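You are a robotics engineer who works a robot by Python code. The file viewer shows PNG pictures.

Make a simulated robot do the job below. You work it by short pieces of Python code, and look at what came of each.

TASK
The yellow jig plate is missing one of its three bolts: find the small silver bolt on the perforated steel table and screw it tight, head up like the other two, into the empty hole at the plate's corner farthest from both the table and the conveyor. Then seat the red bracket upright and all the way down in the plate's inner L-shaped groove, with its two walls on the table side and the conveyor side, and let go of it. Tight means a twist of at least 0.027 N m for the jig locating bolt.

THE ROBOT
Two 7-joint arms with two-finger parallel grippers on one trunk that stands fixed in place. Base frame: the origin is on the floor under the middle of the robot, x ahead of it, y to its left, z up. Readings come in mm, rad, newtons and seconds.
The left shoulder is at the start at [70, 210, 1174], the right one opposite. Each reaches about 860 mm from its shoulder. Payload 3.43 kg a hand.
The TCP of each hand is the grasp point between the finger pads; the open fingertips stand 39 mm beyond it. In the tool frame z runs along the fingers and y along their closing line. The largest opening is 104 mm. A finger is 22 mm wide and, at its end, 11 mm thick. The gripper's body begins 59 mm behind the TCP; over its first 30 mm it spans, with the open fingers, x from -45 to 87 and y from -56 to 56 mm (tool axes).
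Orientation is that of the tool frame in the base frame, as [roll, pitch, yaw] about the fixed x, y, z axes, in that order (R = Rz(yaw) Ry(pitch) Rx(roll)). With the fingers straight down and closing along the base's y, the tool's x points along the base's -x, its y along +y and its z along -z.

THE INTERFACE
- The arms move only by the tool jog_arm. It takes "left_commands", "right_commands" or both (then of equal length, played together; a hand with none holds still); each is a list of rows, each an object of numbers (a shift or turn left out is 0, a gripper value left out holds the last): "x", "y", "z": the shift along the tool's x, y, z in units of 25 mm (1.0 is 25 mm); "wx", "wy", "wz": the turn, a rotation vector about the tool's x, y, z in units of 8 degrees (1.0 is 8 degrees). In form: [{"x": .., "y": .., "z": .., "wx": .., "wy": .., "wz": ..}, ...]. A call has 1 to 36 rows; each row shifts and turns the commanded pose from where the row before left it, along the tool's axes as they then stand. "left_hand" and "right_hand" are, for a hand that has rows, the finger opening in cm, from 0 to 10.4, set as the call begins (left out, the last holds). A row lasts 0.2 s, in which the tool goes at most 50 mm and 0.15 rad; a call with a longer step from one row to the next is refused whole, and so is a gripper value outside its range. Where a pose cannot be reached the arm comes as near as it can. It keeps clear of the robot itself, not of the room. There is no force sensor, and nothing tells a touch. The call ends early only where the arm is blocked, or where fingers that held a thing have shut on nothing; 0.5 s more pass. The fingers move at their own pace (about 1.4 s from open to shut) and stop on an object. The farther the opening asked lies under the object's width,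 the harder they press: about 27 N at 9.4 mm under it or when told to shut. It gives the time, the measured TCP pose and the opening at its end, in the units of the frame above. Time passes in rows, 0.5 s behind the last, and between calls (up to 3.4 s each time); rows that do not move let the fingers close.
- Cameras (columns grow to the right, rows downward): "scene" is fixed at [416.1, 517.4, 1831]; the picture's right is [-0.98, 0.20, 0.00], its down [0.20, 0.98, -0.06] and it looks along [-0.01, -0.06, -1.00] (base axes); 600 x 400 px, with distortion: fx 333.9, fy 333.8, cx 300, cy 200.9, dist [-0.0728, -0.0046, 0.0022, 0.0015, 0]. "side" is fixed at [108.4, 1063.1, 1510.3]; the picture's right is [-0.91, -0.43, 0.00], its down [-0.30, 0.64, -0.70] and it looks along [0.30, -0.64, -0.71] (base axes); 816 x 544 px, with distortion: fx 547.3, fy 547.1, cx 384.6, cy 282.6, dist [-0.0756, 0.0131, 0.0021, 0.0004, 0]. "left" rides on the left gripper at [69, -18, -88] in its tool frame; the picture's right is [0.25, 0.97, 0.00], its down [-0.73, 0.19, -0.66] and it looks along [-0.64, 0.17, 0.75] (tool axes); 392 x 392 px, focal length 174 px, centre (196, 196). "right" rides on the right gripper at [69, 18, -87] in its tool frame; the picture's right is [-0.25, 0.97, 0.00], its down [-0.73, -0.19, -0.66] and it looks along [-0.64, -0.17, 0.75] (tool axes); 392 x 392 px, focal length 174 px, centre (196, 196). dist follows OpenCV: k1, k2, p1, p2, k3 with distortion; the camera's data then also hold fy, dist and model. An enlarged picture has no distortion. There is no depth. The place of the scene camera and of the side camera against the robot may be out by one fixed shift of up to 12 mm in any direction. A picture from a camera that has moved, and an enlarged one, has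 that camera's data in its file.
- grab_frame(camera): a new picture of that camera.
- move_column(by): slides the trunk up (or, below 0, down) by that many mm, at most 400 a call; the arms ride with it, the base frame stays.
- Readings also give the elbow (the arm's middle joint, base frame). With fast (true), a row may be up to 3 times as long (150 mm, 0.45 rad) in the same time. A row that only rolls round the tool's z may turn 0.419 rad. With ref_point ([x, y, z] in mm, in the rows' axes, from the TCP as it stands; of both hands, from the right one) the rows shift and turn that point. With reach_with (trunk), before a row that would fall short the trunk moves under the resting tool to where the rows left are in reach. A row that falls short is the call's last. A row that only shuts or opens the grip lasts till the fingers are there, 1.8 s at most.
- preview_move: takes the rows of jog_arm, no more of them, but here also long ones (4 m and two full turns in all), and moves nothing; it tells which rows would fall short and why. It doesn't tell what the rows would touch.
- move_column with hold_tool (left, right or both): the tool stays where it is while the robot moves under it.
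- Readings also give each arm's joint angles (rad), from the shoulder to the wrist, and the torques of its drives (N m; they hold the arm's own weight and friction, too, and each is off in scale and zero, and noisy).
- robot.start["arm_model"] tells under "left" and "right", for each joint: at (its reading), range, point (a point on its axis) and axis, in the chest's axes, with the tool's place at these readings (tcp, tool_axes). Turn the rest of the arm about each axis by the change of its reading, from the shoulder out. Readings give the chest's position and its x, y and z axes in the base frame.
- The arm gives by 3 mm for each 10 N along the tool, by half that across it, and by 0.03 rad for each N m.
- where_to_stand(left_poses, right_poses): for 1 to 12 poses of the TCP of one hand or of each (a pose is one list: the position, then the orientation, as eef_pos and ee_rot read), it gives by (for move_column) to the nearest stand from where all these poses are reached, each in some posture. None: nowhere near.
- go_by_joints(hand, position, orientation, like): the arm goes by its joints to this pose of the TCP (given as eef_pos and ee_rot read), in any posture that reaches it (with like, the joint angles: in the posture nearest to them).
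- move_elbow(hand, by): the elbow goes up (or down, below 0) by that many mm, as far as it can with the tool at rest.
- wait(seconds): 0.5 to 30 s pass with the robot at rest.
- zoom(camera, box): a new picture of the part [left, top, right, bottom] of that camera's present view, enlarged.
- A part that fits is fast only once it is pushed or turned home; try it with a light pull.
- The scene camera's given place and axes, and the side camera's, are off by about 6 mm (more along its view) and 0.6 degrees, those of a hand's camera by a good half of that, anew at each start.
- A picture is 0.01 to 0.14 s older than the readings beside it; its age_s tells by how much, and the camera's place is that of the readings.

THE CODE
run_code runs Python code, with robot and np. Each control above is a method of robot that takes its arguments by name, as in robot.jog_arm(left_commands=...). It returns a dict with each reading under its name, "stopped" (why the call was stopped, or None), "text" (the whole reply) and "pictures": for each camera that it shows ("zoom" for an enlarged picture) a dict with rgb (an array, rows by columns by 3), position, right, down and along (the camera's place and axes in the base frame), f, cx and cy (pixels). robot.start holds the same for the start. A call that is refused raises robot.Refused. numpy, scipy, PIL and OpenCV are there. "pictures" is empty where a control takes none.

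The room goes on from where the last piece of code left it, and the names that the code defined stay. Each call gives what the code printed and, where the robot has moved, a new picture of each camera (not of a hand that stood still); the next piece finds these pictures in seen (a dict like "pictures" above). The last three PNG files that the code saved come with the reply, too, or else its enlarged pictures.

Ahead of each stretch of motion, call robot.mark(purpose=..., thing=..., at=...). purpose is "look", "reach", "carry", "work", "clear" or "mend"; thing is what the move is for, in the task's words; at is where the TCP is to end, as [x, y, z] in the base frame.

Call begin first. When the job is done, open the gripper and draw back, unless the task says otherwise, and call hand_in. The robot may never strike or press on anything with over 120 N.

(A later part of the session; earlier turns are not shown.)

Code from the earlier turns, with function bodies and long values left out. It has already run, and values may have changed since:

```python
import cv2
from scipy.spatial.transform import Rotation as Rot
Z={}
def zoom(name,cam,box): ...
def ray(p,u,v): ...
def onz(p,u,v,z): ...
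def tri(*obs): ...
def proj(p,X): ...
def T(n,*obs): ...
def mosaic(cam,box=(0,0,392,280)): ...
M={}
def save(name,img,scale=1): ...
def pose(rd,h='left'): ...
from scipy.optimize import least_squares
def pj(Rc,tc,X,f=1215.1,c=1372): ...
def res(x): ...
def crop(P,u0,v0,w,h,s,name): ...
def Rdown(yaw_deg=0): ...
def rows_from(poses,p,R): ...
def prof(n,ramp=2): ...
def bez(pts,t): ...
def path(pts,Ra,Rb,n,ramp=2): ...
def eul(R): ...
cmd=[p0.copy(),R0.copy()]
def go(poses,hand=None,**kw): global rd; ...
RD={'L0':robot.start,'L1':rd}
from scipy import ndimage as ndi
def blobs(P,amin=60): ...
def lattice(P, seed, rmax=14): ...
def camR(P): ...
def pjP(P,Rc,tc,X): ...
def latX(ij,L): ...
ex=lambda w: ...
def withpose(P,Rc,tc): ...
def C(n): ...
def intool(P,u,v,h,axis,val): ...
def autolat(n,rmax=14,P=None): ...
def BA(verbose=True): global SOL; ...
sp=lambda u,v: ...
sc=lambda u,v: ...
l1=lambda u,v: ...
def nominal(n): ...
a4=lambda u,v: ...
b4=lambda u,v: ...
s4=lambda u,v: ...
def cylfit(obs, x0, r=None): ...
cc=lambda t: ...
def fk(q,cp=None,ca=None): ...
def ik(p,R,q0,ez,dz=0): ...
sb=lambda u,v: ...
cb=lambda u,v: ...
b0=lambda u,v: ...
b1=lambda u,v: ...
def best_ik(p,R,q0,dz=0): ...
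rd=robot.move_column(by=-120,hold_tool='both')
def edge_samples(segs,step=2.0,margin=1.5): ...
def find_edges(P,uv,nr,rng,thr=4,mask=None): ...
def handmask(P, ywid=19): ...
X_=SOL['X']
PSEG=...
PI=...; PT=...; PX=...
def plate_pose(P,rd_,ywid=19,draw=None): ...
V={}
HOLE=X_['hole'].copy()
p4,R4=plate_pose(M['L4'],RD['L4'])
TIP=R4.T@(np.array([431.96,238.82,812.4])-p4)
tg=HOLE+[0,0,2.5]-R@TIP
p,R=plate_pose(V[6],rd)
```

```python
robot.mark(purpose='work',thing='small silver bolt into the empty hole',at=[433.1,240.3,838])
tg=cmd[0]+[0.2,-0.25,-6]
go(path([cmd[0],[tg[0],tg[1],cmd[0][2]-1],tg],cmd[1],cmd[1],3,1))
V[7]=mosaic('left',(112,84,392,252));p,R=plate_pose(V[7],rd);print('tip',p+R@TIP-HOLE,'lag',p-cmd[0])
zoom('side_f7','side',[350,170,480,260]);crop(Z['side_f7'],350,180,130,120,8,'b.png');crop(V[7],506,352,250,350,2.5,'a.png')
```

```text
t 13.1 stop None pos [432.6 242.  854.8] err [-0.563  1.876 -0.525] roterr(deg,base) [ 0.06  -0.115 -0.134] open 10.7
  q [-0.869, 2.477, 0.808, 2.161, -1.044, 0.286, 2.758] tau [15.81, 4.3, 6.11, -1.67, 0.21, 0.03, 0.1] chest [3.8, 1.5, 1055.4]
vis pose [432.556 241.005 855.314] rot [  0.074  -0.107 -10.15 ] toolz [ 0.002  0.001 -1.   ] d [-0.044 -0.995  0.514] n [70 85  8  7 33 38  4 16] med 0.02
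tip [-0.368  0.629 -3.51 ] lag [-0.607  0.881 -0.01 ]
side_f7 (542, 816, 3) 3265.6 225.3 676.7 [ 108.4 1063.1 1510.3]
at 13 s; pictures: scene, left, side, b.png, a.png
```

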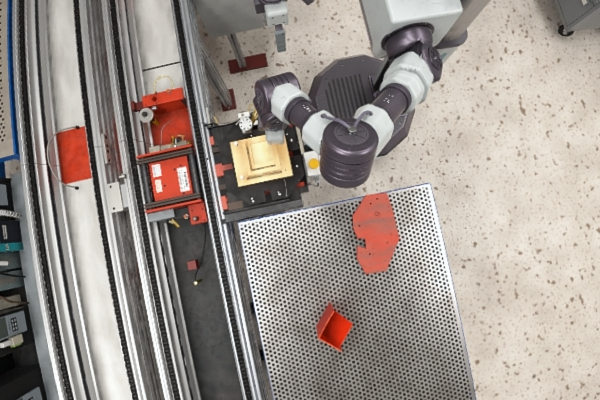

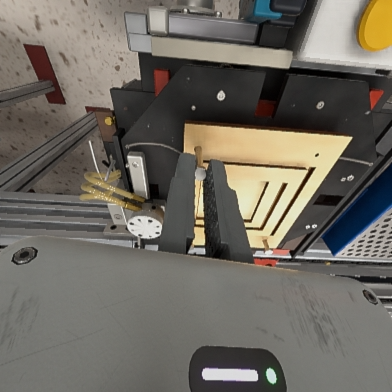

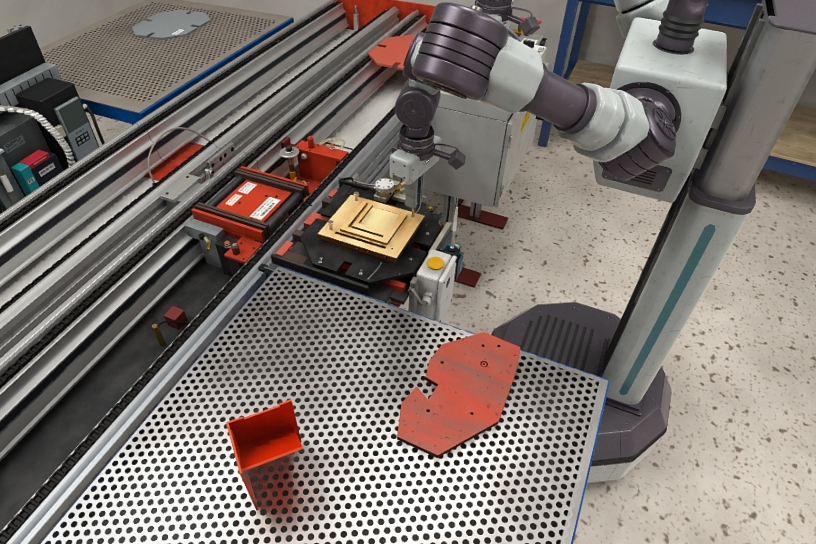

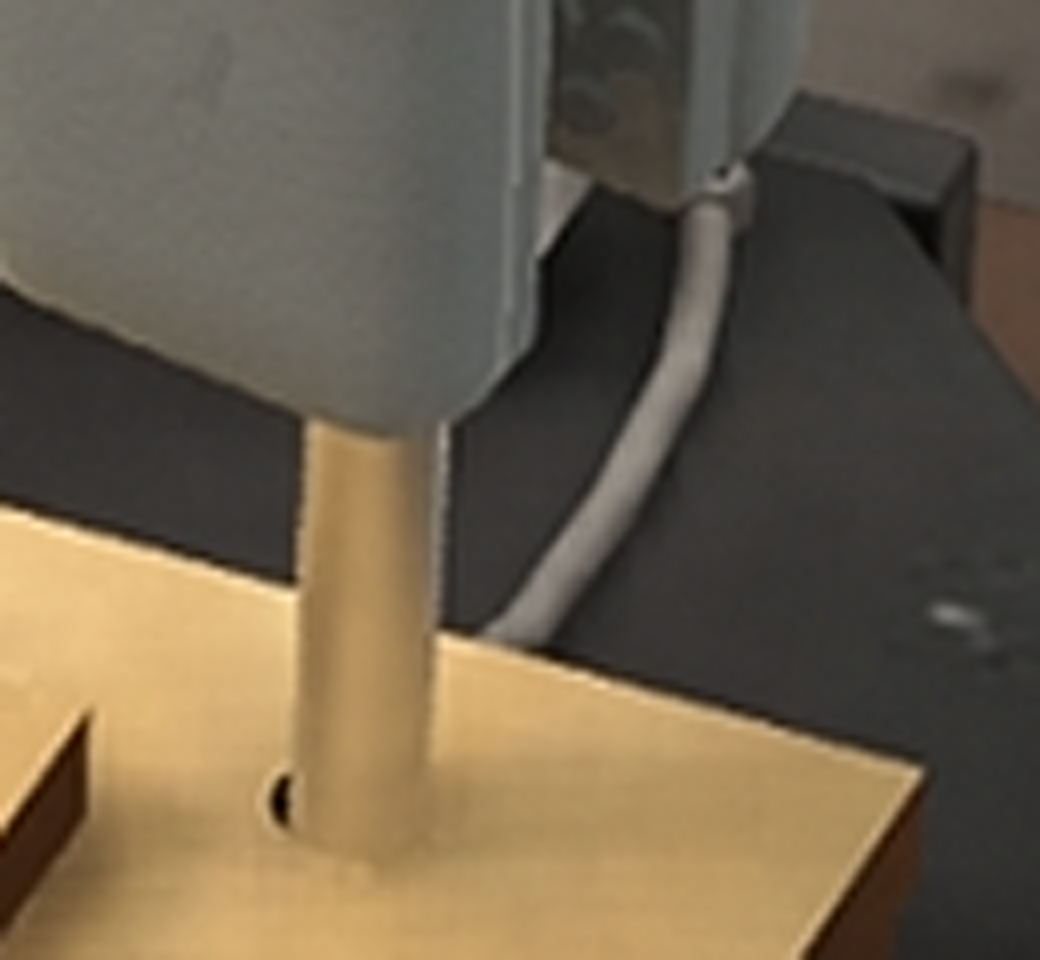

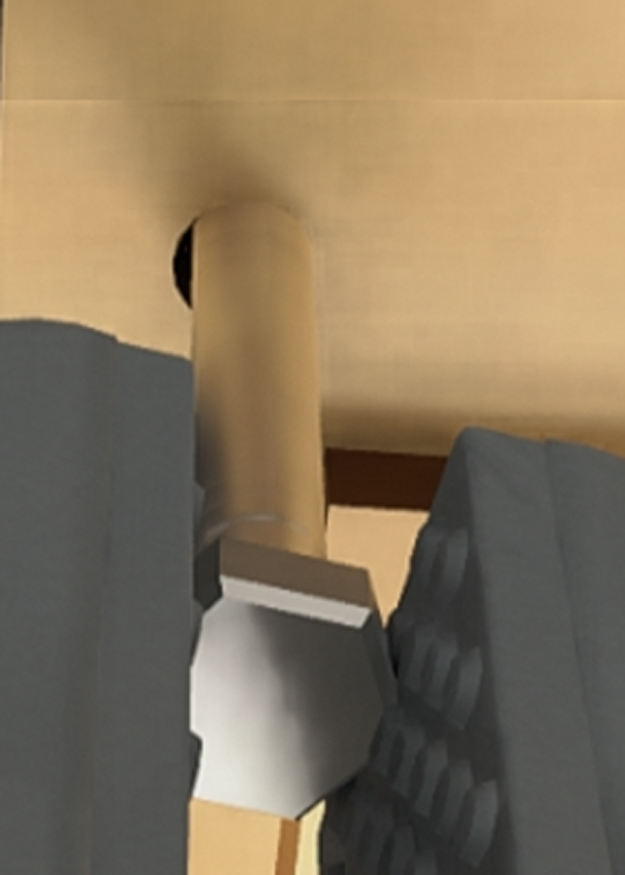

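```python
def look(k,ywid=19,pics=True):
    global p,R
    V[k]=mosaic('left',(112,84,392,252));p,R=plate_pose(V[k],rd,ywid);print('tip',p+R@TIP-HOLE,'lag',p-cmd[0])
    n='side_f%d'%k;zoom(n,'side',[350,170,480,260])
    if pics: save('a.png',np.hstack([cv2.resize(Z[n]['rgb'][180:320,330:470],None,fx=5,fy=5,interpolation=cv2.INTER_CUBIC),cv2.resize(V[k]['rgb'][352:702,476:776],None,fx=2,fy=2,interpolation=cv2.INTER_CUBIC)]))
tg=cmd[0]+[0.6,-0.65,-9]
go(path([cmd[0],[tg[0],tg[1],cmd[0][2]-1],tg],cmd[1],cmd[1],4,1));look(8)
```

```text
t 14.1 stop None pos [435.3 239.4 847.1] err [ 1.537 -0.074  0.775] roterr(deg,base) [ 0.06  -0.115 -0.134] open 10.7
  q [-0.892, 2.484, 0.803, 2.157, -1.031, 0.264, 2.759] tau [15.96, 4.11, 5.23, -1.91, 0.2, 0.01, -0.01] chest [3.9, 1.4, 1055.4]
vis pose [435.803 238.858 848.382] rot [ -0.311  -0.229 -10.345] toolz [ 0.003 -0.006 -1.   ] d [ 0.503 -0.542  1.282] n [59 84  0  1 34 37  0  3] med 0.06
tip [  2.931  -1.931 -10.44 ] lag [ 2.04  -0.616  2.057]
side_f8 (542, 816, 3) 3265.6 225.3 676.7 [ 108.4 1063.1 1510.3]
at 14 s; pictures: scene, left, side, a.png
```

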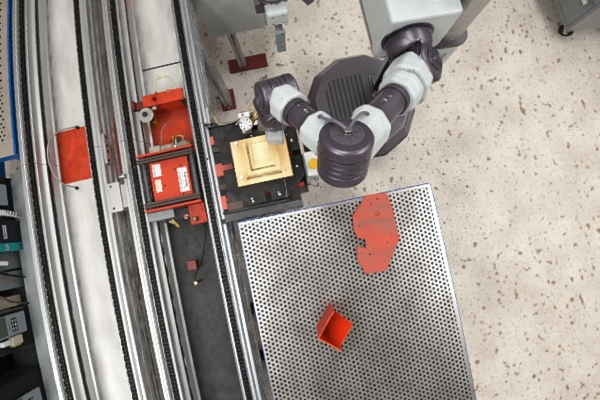

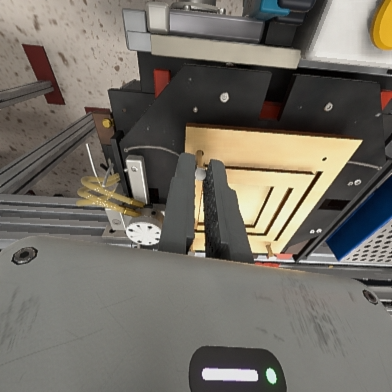

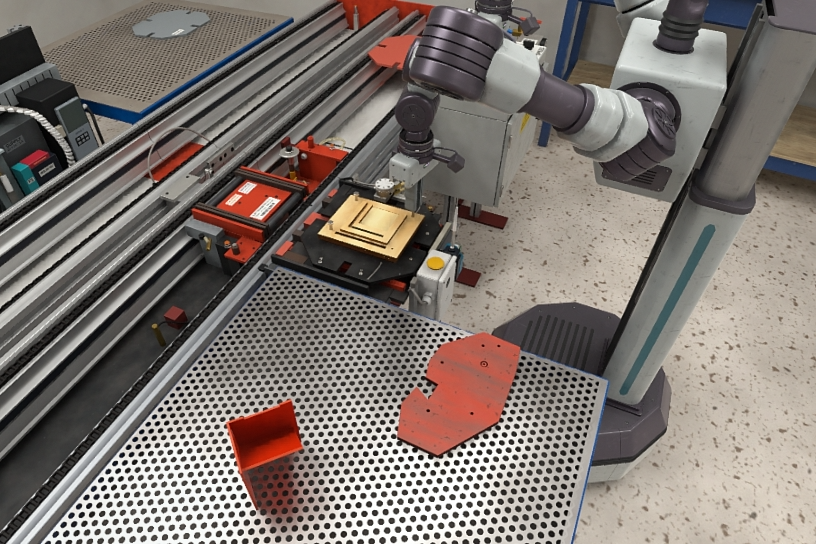

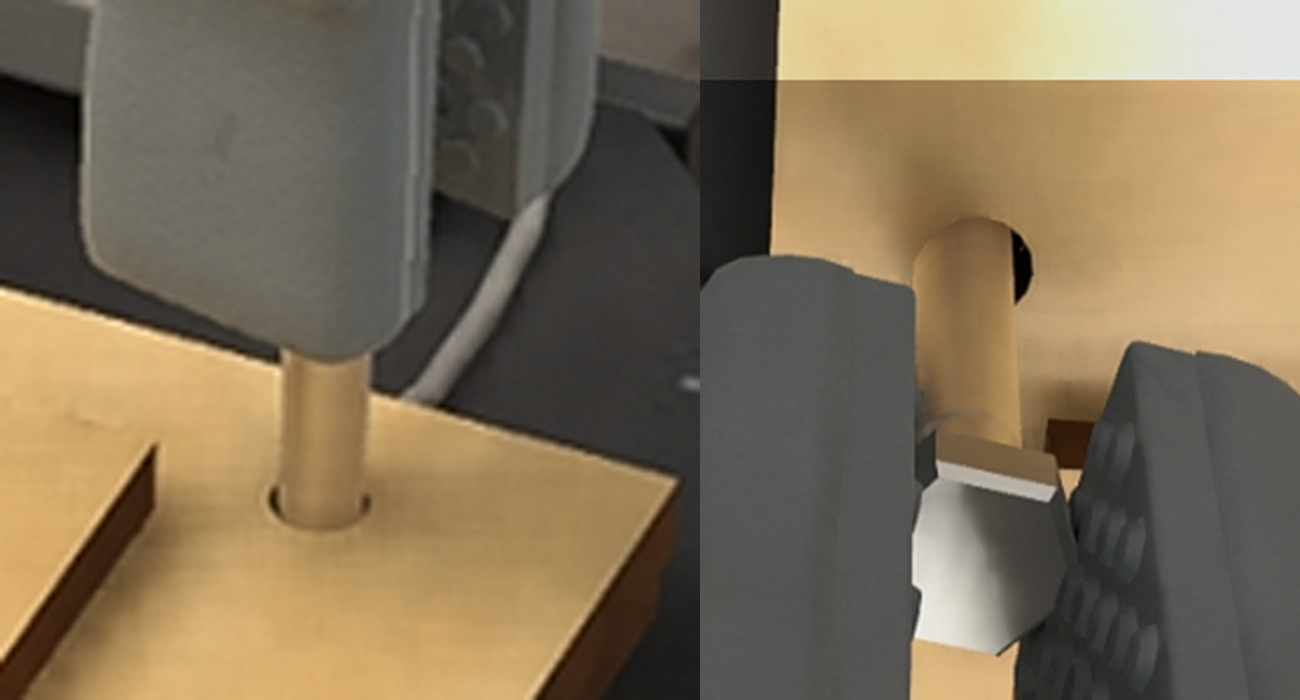

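```python
def plate_pose(P,rd_,ywid=19,draw=None,init=None):
    p0_,R0_=pose(rd_);mk=handmask(P,ywid);best=None
    def cam(x):
        R=ex(x[:3])@R0_;return R@SOL['Rc'],p0_+x[3:]+R@SOL['tc']
    rs=np.random.RandomState(0)
    for tr in range(10):
        x=np.r_[0,0,0,rs.randn(3)*(1.2 if tr else 0)]
        for rng in(16,10,6,4):
            uv=pjP(P,*cam(x),PX);t=pjP(P,*cam(x),PX+PT*.1)-uv;t/=np.linalg.norm(t,axis=1)[:,None];nr=np.c_[-t[:,1],t[:,0]]
            m,ok=find_edges(P,uv,nr,rng,12,mk)
            f=lambda x:np.r_[((pjP(P,*cam(x),PX[ok])-m[ok])*nr[ok]).sum(1),x[:3]/0.002,x[3:]/1.0]
            s=least_squares(f,x,loss='cauchy' if rng<10 else 'soft_l1',x_scale=[.001]*3+[1]*3);x=s.x
        e=s.fun[:-6];sc_=(np.abs(e)<.7).sum()
        if best is None or sc_>best[0]:best=(sc_,x,ok,e)
    _,x,ok,e=best;p=p0_+x[3:];R=ex(x[:3])@R0_
    print('vis pose',p,'yaw',round(np.degrees(Rot.from_matrix(R@Rdown().T).as_euler('ZYX'))[0],2),'toolz',R[:,2],'d',x[3:],'n',np.bincount(PI[ok][np.abs(e)<1],minlength=8),'med',round(np.median(np.abs(e)),2))
    if draw:
        im=P['rgb'].copy()
        for u,v in pjP(P,*cam(x),PX[ok]): cv2.circle(im,(int(u),int(v)),2,(0,255,0),-1)
        save(draw,im,.5)
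    return p,R
p,R=plate_pose(V[8],rd);print('tip',p+R@TIP-HOLE,'lag',p-cmd[0])
```

```text
vis pose [433.507 239.596 846.353] yaw -10.2 toolz [ 0.001  0.001 -1.   ] d [-1.793  0.196 -0.747] n [70 82  6  0 34 38  4 16] med 0.02
tip [  0.496  -0.763 -12.472] lag [-0.255  0.122  0.029]
at 14 s; pictures: none, as the robot has not moved
```

```python
tg=np.array([433.15,240.2,cmd[0][2]-8])
go(path([cmd[0],[tg[0],tg[1],cmd[0][2]-1],tg],cmd[1],cmd[1],4,1));look(9)
```

```text
t 15.0 stop None pos [434.6 240.6 839.1] err [1.45  0.4   0.775] roterr(deg,base) [-0.053 -0.095 -0.134] open 10.7
  q [-0.909, 2.482, 0.794, 2.155, -1.023, 0.244, 2.756] tau [16.51, 4.7, 6.13, -1.85, -0.07, -0.07, 0.1] chest [3.9, 1.4, 1055.3]
vis pose [433.327 240.7   838.513] yaw -10.2 toolz [ 0.001 -0.    -1.   ] d [-1.273  0.1   -0.587] n [70 76  4  0 33 38  4 16] med 0.02
tip [  0.323   0.261 -20.312] lag [0.177 0.5   0.189]
side_f9 (542, 816, 3) 3265.6 225.3 676.7 [ 108.4 1063.1 1510.3]
at 15 s; pictures: scene, left, side, a.png
```

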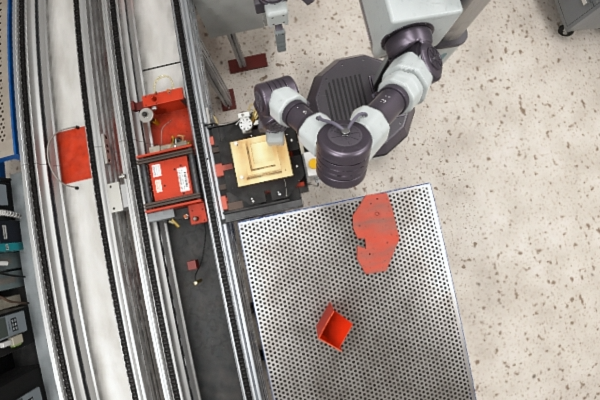

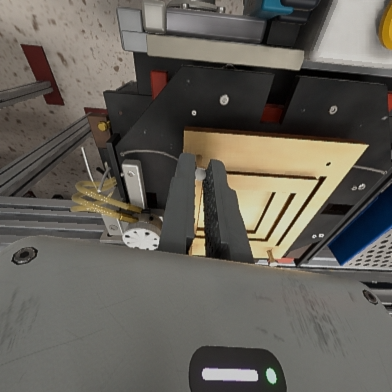

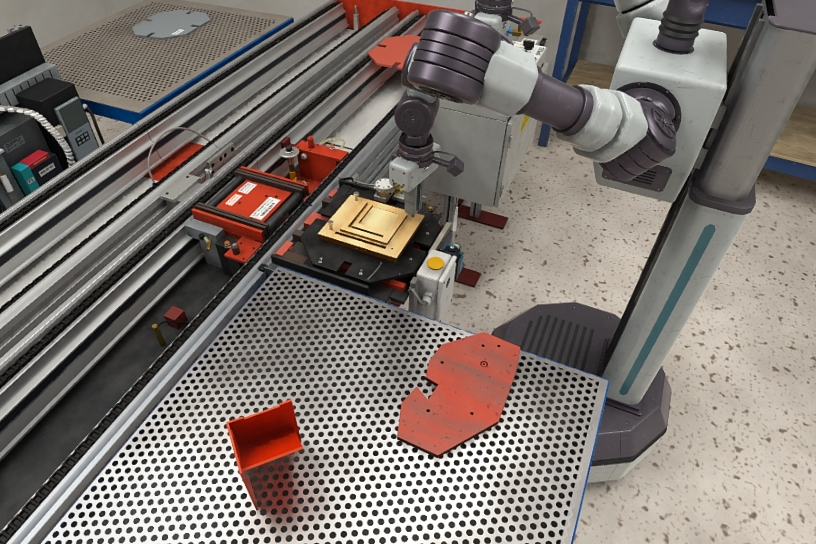

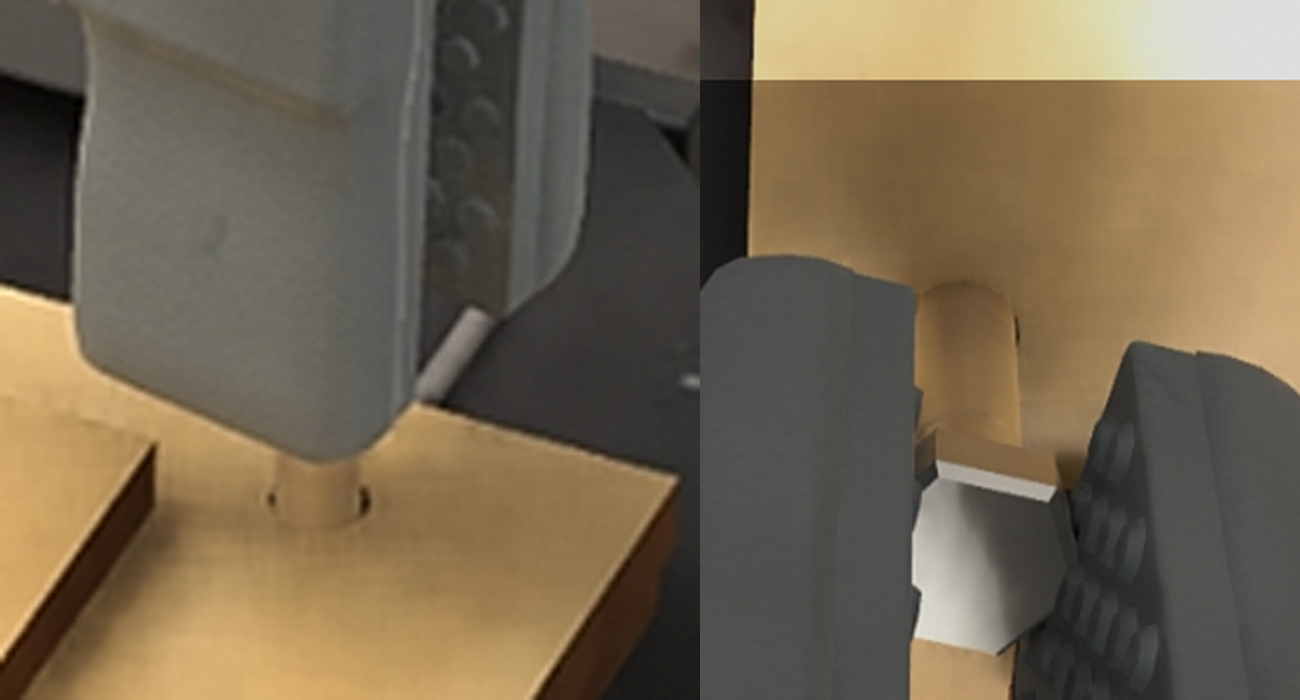

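```python
tg=np.array([433.15,240.1,cmd[0][2]-5])
go(path([cmd[0],tg],cmd[1],cmd[1],3,1));look(10)
```

```text
t 15.8 stop None pos [434.5 240.4 839.1] err [1.35  0.3   5.775] roterr(deg,base) [ 0.096 -0.238 -0.134] open 10.7
  q [-0.911, 2.484, 0.794, 2.155, -1.021, 0.239, 2.758] tau [11.44, 4.39, 3.35, -1.36, 0.64, 0.03, -0.03] chest [3.2, 0.5, 1054.7]
vis pose [433.22  240.508 838.459] yaw -10.17 toolz [ 0.003  0.002 -1.   ] d [-1.28   0.108 -0.641] n [70 77  4  0 33 38  4 16] med 0.1
tip [  0.381   0.215 -20.365] lag [0.07  0.408 5.134]
side_f10 (542, 816, 3) 3265.6 225.3 676.7 [ 108.4 1063.1 1510.3]
at 16 s; pictures: scene, side, a.png
```

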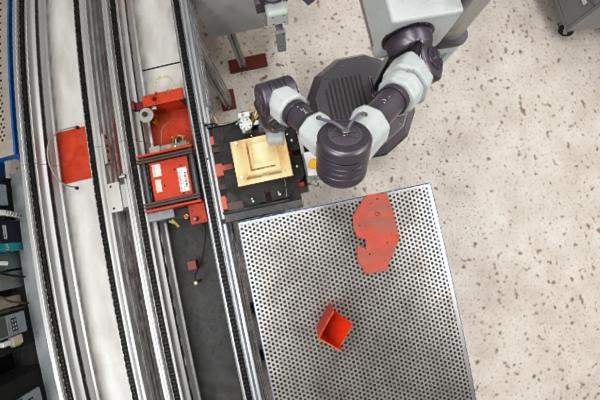

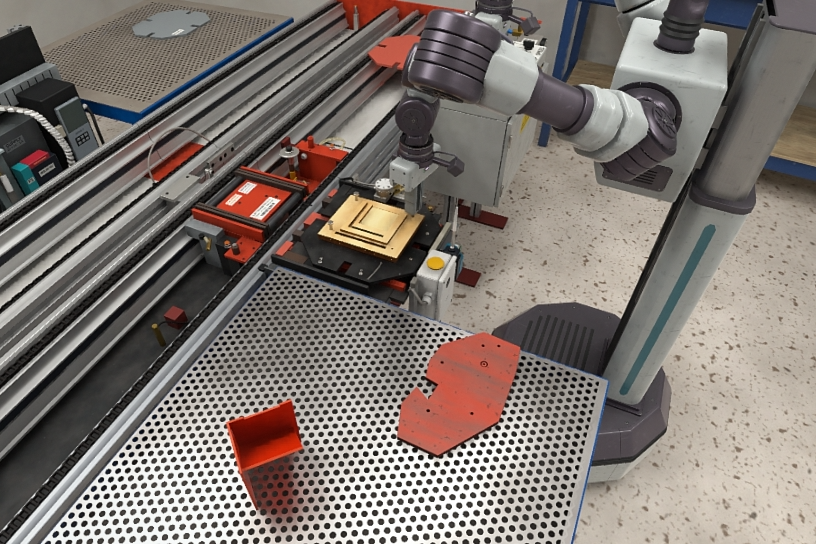

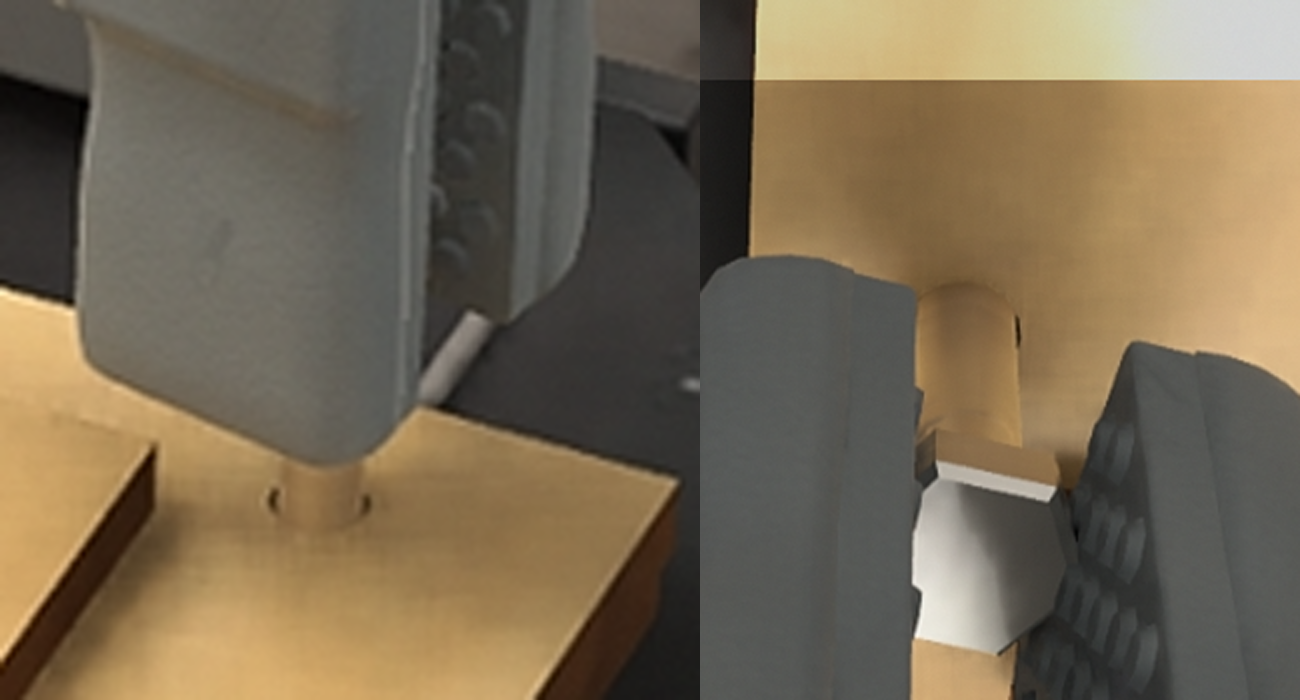

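```python
def turn(steps,dp=(0,0,0),hand=None,pre=0):
    # steps: degrees clockwise (tool +z) per row; the shift goes with the first row
    q_=cmd[0]+np.array(dp,float);Q=cmd[1];ps=[(cmd[0],Q)]*pre
    for s_ in steps: Q=Q@ex([0,0,np.radians(s_)]);ps.append((q_,Q))
    return go(ps,hand=hand)
_rf=rows_from
def rows_from(poses,p,R):
    return [{k:(0.0 if abs(v)<1e-7 else v) for k,v in r.items()} for r in _rf(poses,p,R)]
robot.mark(purpose='work',thing='screw the small silver bolt tight',at=[433.4,240.3,836])
turn([8,14,20,20,20,20,20,18,10],dp=(0.1,-0.1,2.5));look(11)
```

```text
t 18.0 stop None pos [434.7 240.6 838.6] err [1.45  0.6   2.775] roterr(deg,base) [-0.225 -0.225  0.094] open 10.7
  q [-0.881, 2.501, 0.738, 2.157, -0.969, 0.246, 0.143] tau [15.09, 3.43, 4.31, -1.64, 0.27, 0.02, -0.02] chest [2.7, 0.8, 1054.3]
vis pose [433.615 240.429 837.84 ] yaw -159.96 toolz [ 0.006 -0.002 -1.   ] d [-1.085 -0.171 -0.76 ] n [23  0 28  0 29  0  0  0] med 0.01
tip [  0.162  -0.071 -20.986] lag [0.365 0.429 2.015]
side_f11 (542, 816, 3) 3265.6 225.3 676.7 [ 108.4 1063.1 1510.3]
at 18 s; pictures: scene, left, side, a.png
```

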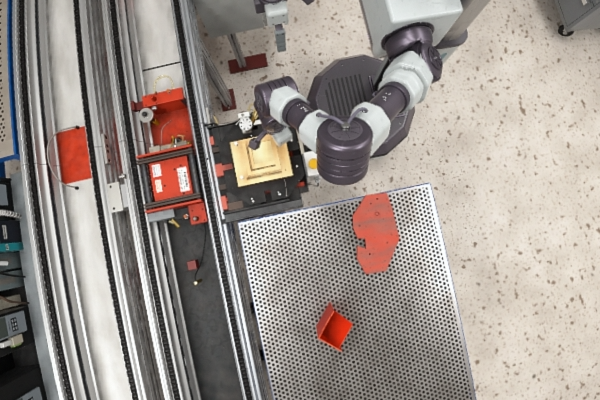

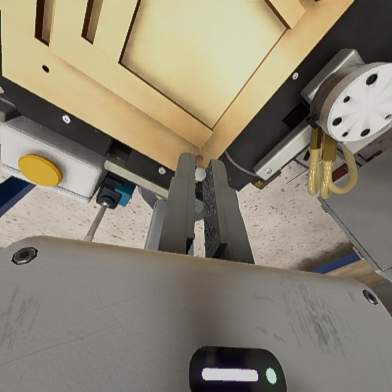

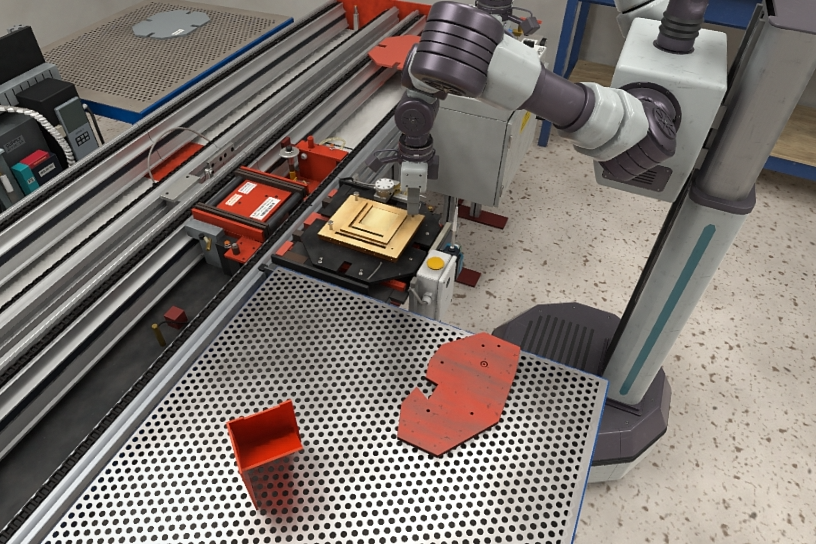

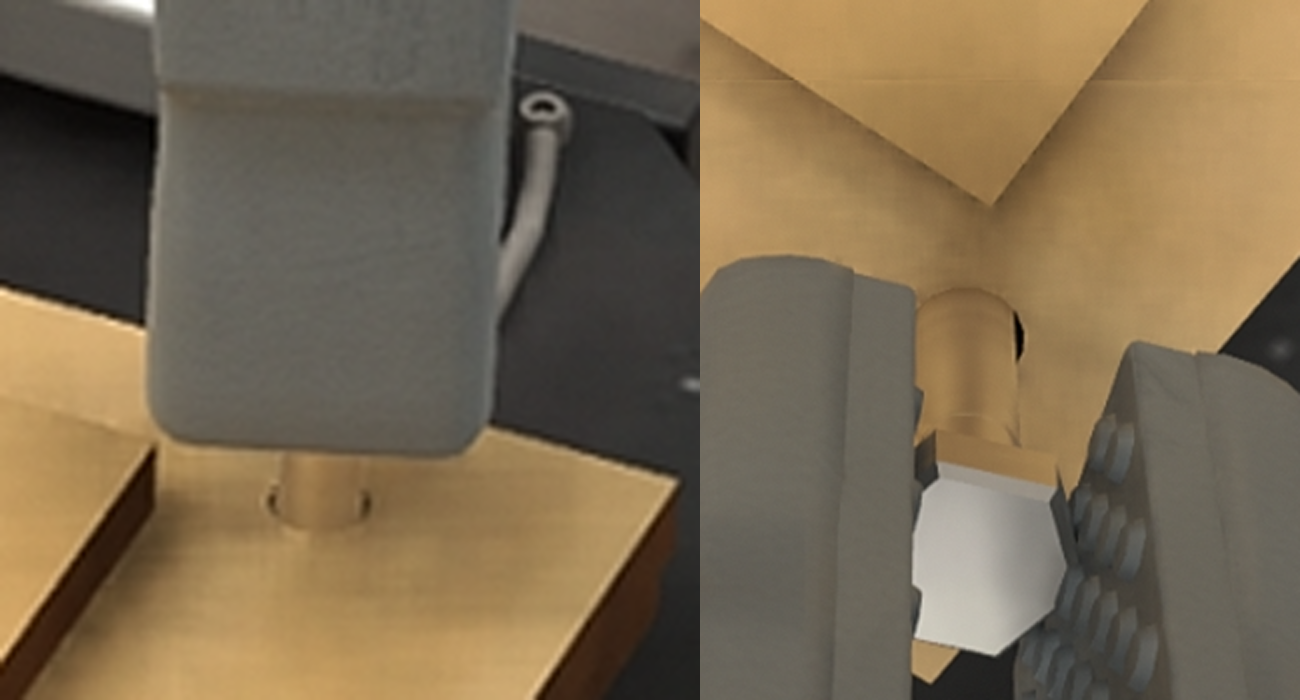

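```python
def look(k,ywid=19,pics=True,box=(0,0,392,224)):
    global p,R
    V[k]=mosaic('left',box);p,R=plate_pose(V[k],rd,ywid);print('tip',p+R@TIP-HOLE,'lag',p-cmd[0]);V[k].pop('blur');V[k]['tool']=(p,R)
    n='side_f%d'%k;zoom(n,'side',[350,170,480,260]);u0=1260-box[0]*7;v0=940-box[1]*7
    if pics: save('a%d.png'%k,np.hstack([cv2.resize(Z[n]['rgb'][180:320,330:470],None,fx=5,fy=5,interpolation=cv2.INTER_CUBIC),cv2.resize(V[k]['rgb'][v0:v0+350,u0:u0+300],None,fx=2,fy=2,interpolation=cv2.INTER_CUBIC)]))
turn([10,20,22,22,22,22,20,12]);look(12)
```

```text
t 20.0 stop None pos [433.9 240.4 838.1] err [0.65  0.4   2.275] roterr(deg,base) [-0.329 -0.334  0.208] open 10.7
  q [-0.894, 2.498, 0.754, 2.157, -0.983, 0.241, -2.473] tau [14.99, 4.32, 4.84, -1.51, 0.49, 0.3, 0.05] chest [3.8, 0.8, 1054.8]
vis pose [433.193 240.428 837.347] yaw 50.07 toolz [ 0.006 -0.005 -1.   ] d [-0.707  0.028 -0.753] n [ 9  0 73 11  0  0 15  0] med 0.0
tip [  0.405   0.109 -21.477] lag [-0.057  0.428  1.522]
side_f12 (542, 816, 3) 3265.6 225.3 676.7 [ 108.4 1063.1 1510.3]
at 20 s; pictures: scene, left, side, a12.png
```

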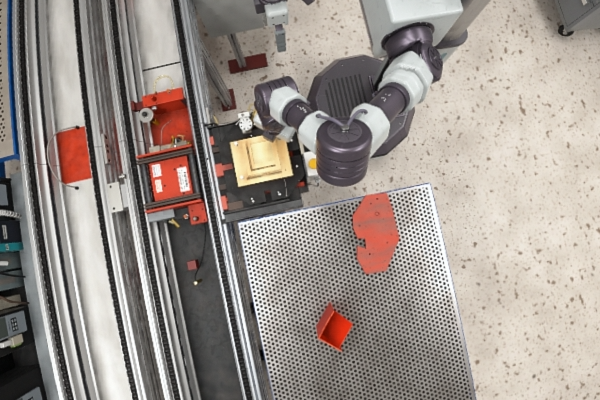

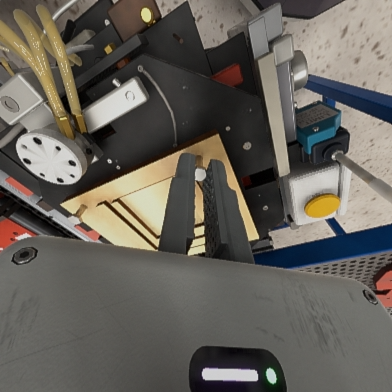

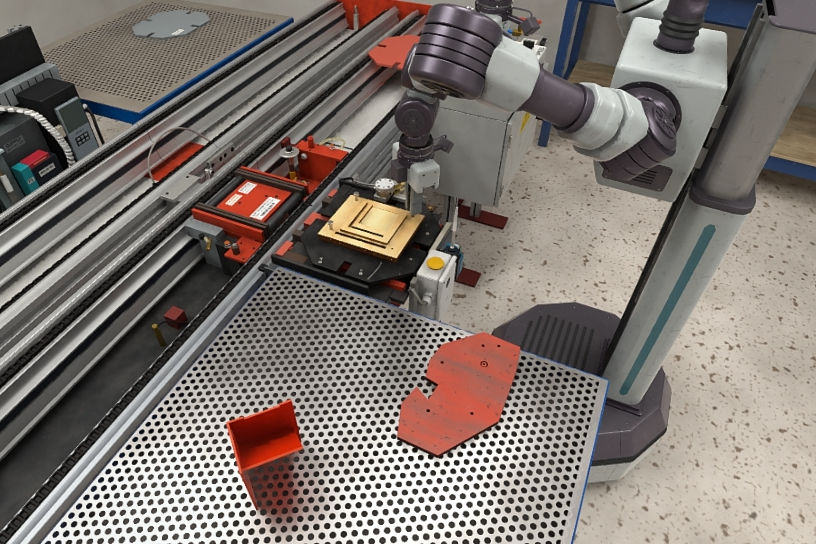

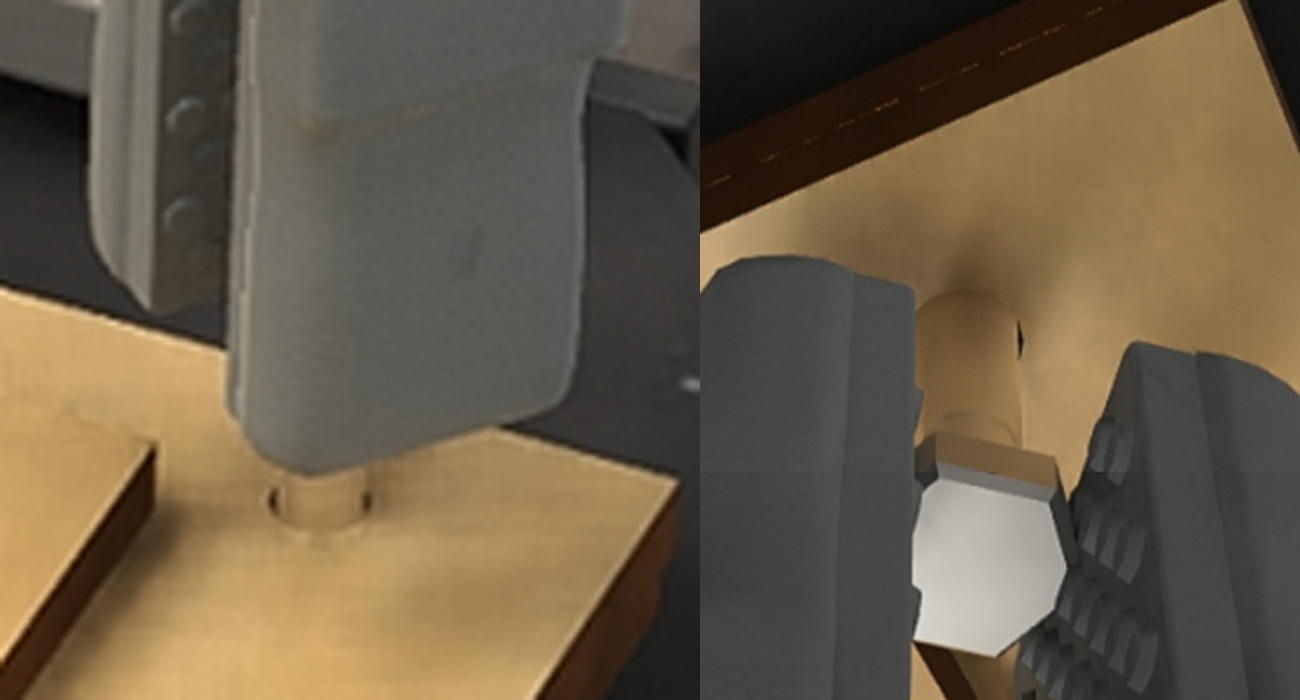

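```python
def grip(cm): return go([(cmd[0],cmd[1])],hand=cm)
BACK=[-8,-18]+[-23.5]*10+[-23,-16];print(sum(BACK))
grip(1.9);turn(BACK,dp=(0,0,2.5));look(13,24)
```

```text
-300.0
t 20.6 stop None pos [432.4 240.  834.3] err [-0.85   0.    -1.525] roterr(deg,base) [-0.182 -0.158  0.209] open 18.4
  q [-0.897, 2.498, 0.752, 2.157, -0.981, 0.237, -2.473] tau [16.98, 3.78, 5.53, -2.02, 0.18, 0.0, 0.04] chest [3.9, 1.6, 1054.3]
t 23.9 stop None pos [431.9 239.7 838.5] err [-1.35  -0.3    0.175] roterr(deg,base) [-0.11  -0.027  0.152] open 18.4
  q [-1.002, 2.424, 0.962, 2.152, -1.166, 0.23, 2.751] tau [17.07, 4.04, 6.38, -1.43, 0.21, 0.19, 0.01] chest [4.0, 1.4, 1053.3]
vis pose [432.562 239.597 838.373] yaw -10.0 toolz [-0.001 -0.    -1.   ] d [ 0.662 -0.103 -0.127] n [70 46  4  0 31 20  0 16] med 0.01
tip [ -0.532  -0.846 -20.453] lag [-0.688 -0.403  0.048]
side_f13 (542, 816, 3) 3265.6 225.3 676.7 [ 108.4 1063.1 1510.3]
at 24 s; pictures: scene, left, side, a13.png
```

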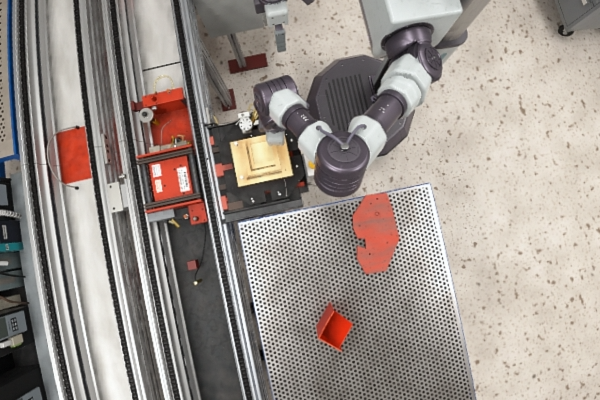

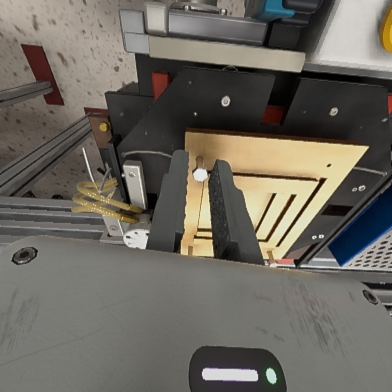

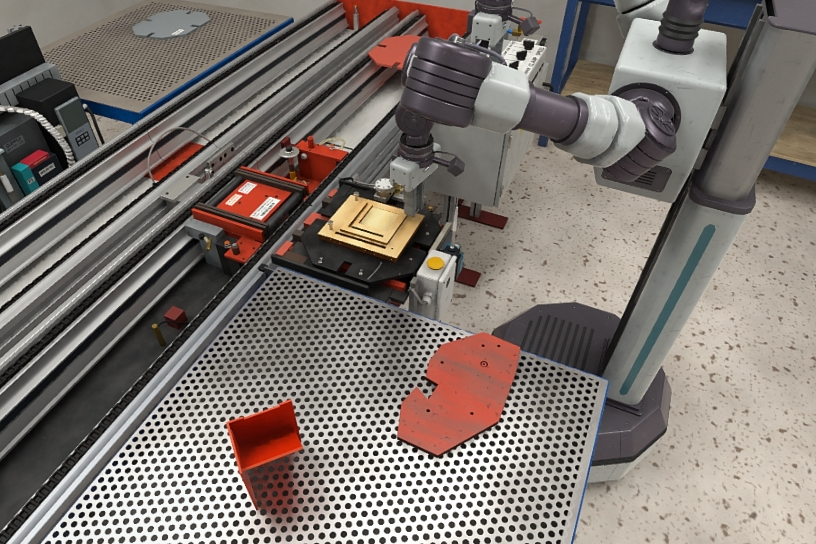

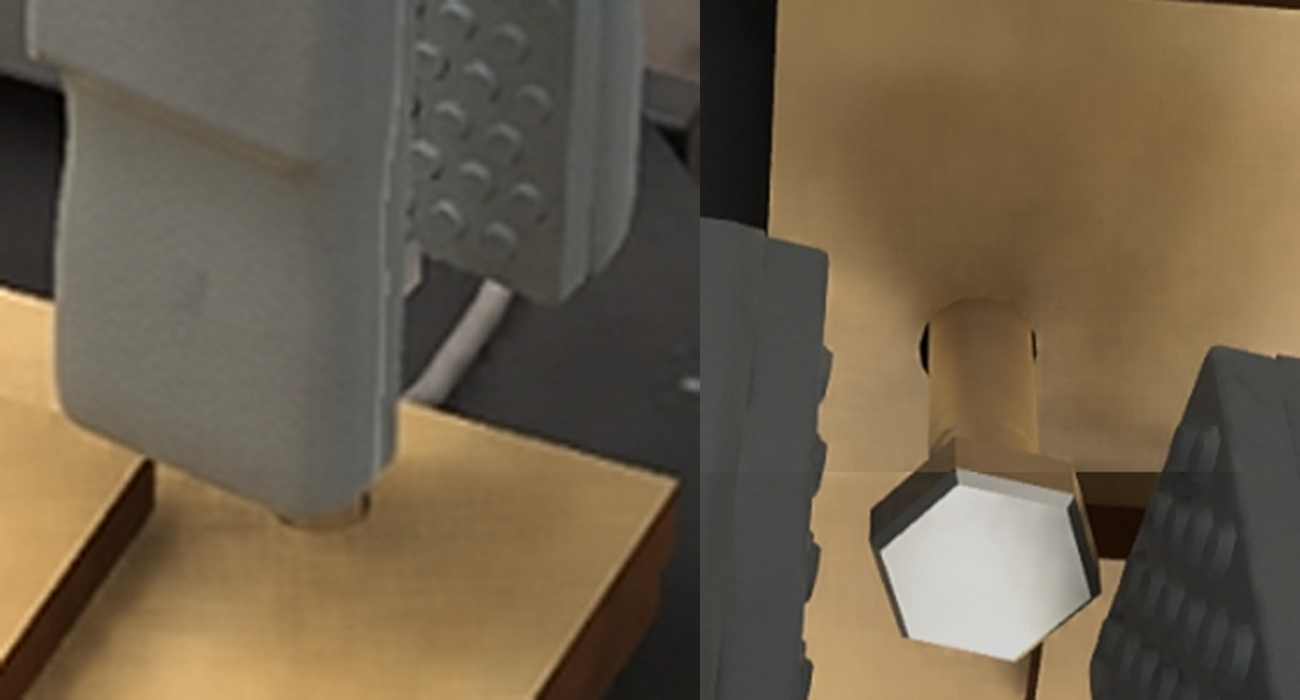

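```python
def headz(k,vs):
    p,R=V[k]['tool'];P=withpose(V[k],R@SOL['Rc'],p+R@SOL['tc'])
    zs=np.arange(812,828,.05);E=[]
    for z in zs:
        c=np.array([onz(P,1260+(u-700)/2,940+v/2,z) for u,v in vs]);E.append(np.linalg.norm(c.mean(0)[:2]-HOLE[:2]))
    z=zs[np.argmin(E)];c=np.array([onz(P,1260+(u-700)/2,940+v/2,z) for u,v in vs]);d=c-c.mean(0)
    print('head',c.mean(0),np.linalg.norm(d,axis=1),np.degrees(np.arctan2(d[:,1],d[:,0]))%60)
headz(13,[(958,483),(1066,508),(1090,598),(1015,660),(909,637),(881,549)])
def resist(): return rd['stopped'] or rd['left_opening']>11.1 or rd['left_joint torques'][6]<-0.15
grip(0)
turn([8,18,22,22,22,22,22,14],dp=(0.2,0.1,-1.8))
if not resist(): turn([10,20,22,22,22,22,20,12])
look(14)
```

```text
head [433.388 240.482 823.15 ] [5.643 5.592 5.573 5.687 5.639 5.597] [20.105 20.048 19.146 20.877 19.566 18.983]
t 24.6 stop None pos [433.9 240.8 839.1] err [0.65  0.8   0.775] roterr(deg,base) [-0.13  -0.14   0.152] open 10.9
  q [-1.002, 2.424, 0.96, 2.15, -1.166, 0.23, 2.747] tau [16.28, 4.44, 6.36, -0.74, 0.41, 0.52, 0.06] chest [4.4, 1.8, 1053.3]
t 26.6 stop None pos [433.6 240.8 838.6] err [0.15  0.7   2.075] roterr(deg,base) [-0.083 -0.113  0.094] open 10.9
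  q [-0.951, 2.454, 0.871, 2.152, -1.089, 0.237, 0.134] tau [14.5, 4.62, 5.26, -0.65, 0.5, 0.18, 0.01] chest [3.6, 1.6, 1053.3]
t 28.7 stop None pos [432.8 240.3 837.6] err [-0.65   0.2    1.075] roterr(deg,base) [-0.115  0.011 -0.364] open 10.9
  q [-0.895, 2.494, 0.768, 2.155, -0.997, 0.246, -2.482] tau [14.96, 4.58, 5.01, -1.43, 0.12, 0.18, -0.04] chest [3.3, 1.5, 1053.8]
vis pose [433.349 240.48  837.195] yaw 49.61 toolz [ 0.001 -0.002 -1.   ] d [ 0.549  0.18  -0.405] n [ 9  0 73 10  0  0 15  0] med 0.01
tip [  0.308   0.34  -21.63 ] lag [-0.101  0.38   0.671]
side_f14 (542, 816, 3) 3265.6 225.3 676.7 [ 108.4 1063.1 1510.3]
at 29 s; pictures: scene, left, side, a14.png
```

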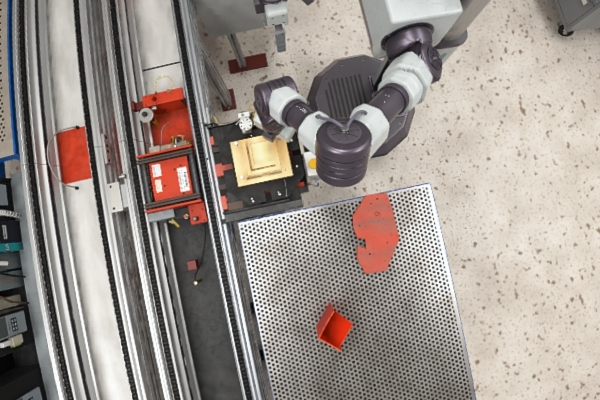

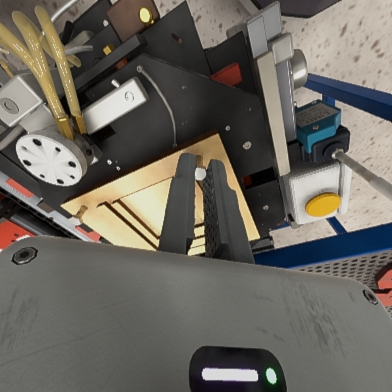

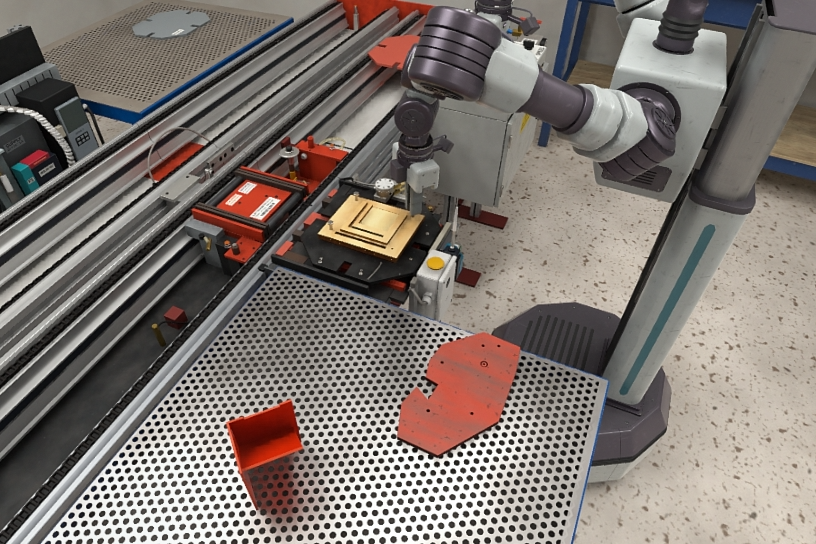

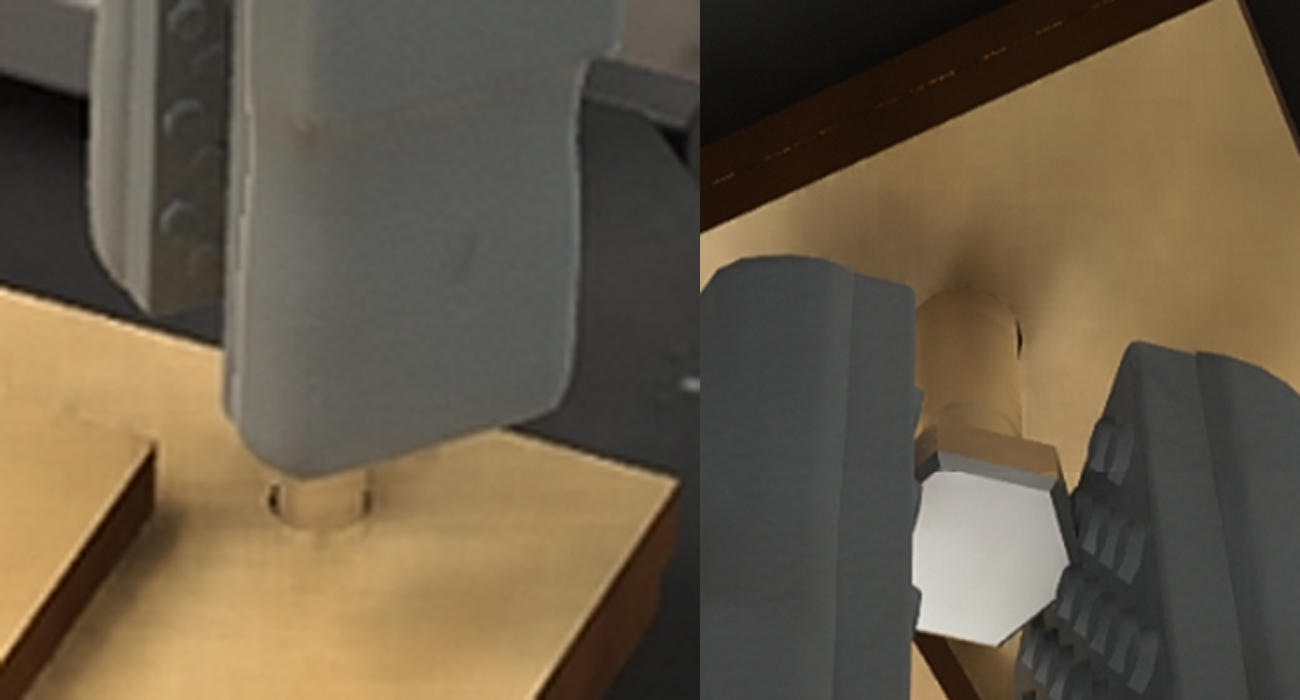

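```python
def stroke(k):
    grip(1.9);turn(BACK,dp=(0,0,0.75));look(k,24,box=(112,112,392,224))
    if np.linalg.norm(p[:2]-HOLE[:2])>2 or rd['stopped']: print('off');return
    grip(0)
    turn([8,18,22,22,22,22,22,14],dp=(0,0,-1.8))
    if not resist(): turn([10,20,22,22,22,22,20,12])
    look(k+1)
stroke(15)
```

```text
t 29.2 stop None pos [432.5 240.9 836.1] err [-0.95   0.8   -0.425] roterr(deg,base) [-0.064 -0.107  0.151] open 18.4
  q [-0.899, 2.494, 0.766, 2.155, -0.995, 0.244, -2.475] tau [16.14, 4.34, 5.16, -1.58, 0.11, -0.01, 0.13] chest [3.3, 1.3, 1053.7]
t 32.5 stop None pos [434.6 240.1 837.4] err [1.15  0.    0.125] roterr(deg,base) [-0.12  -0.083  0.037] open 18.4
  q [-1.005, 2.424, 0.958, 2.149, -1.162, 0.227, 2.744] tau [17.14, 3.39, 6.06, -1.82, 0.11, 0.16, 0.02] chest [4.1, 0.8, 1052.2]
vis pose [433.701 240.314 836.916] yaw -10.14 toolz [ 0.001  0.001 -1.   ] d [-0.899  0.214 -0.484] n [70 46  4  0 31 20  0 16] med 0.01
tip [  0.696  -0.044 -21.909] lag [ 0.251  0.214 -0.359]
side_f15 (542, 816, 3) 3265.6 225.3 676.7 [ 108.4 1063.1 1510.3]
t 33.3 stop None pos [434.1 240.6 837.3] err [0.65  0.5   0.025] roterr(deg,base) [-0.269  0.06   0.095] open 10.8
  q [-1.005, 2.421, 0.958, 2.149, -1.162, 0.229, 2.742] tau [16.83, 4.17, 6.44, -2.21, 0.07, 0.03, 0.04] chest [4.1, 1.0, 1052.2]
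t 35.4 stop None pos [434.1 239.9 834.9] err [ 0.65  -0.2   -0.575] roterr(deg,base) [0.049 0.057 0.037] open 10.8
  q [-0.963, 2.456, 0.876, 2.149, -1.094, 0.232, 0.131] tau [16.06, 4.55, 5.87, -1.31, 0.87, 0.54, 0.05] chest [3.5, 2.5, 1055.0]
t 37.3 stop None pos [433.5 240.2 835.3] err [ 0.05   0.1   -0.175] roterr(deg,base) [-0.071 -0.026 -0.364] open 10.8
  q [-0.901, 2.498, 0.759, 2.154, -0.986, 0.243, -2.484] tau [15.72, 3.98, 5.32, -1.79, 0.36, 0.43, 0.03] chest [3.4, 2.2, 1055.2]
vis pose [433.073 240.25  835.556] yaw 49.54 toolz [ 0.002 -0.001 -1.   ] d [-0.427  0.05   0.256] n [ 8  0 72  7  0  0 14  0] med 0.01
tip [  0.066   0.154 -23.269] lag [-0.377  0.15   0.081]
side_f16 (542, 816, 3) 3265.6 225.3 676.7 [ 108.4 1063.1 1510.3]
at 37 s; pictures: scene, side, a15.png, a16.png
```

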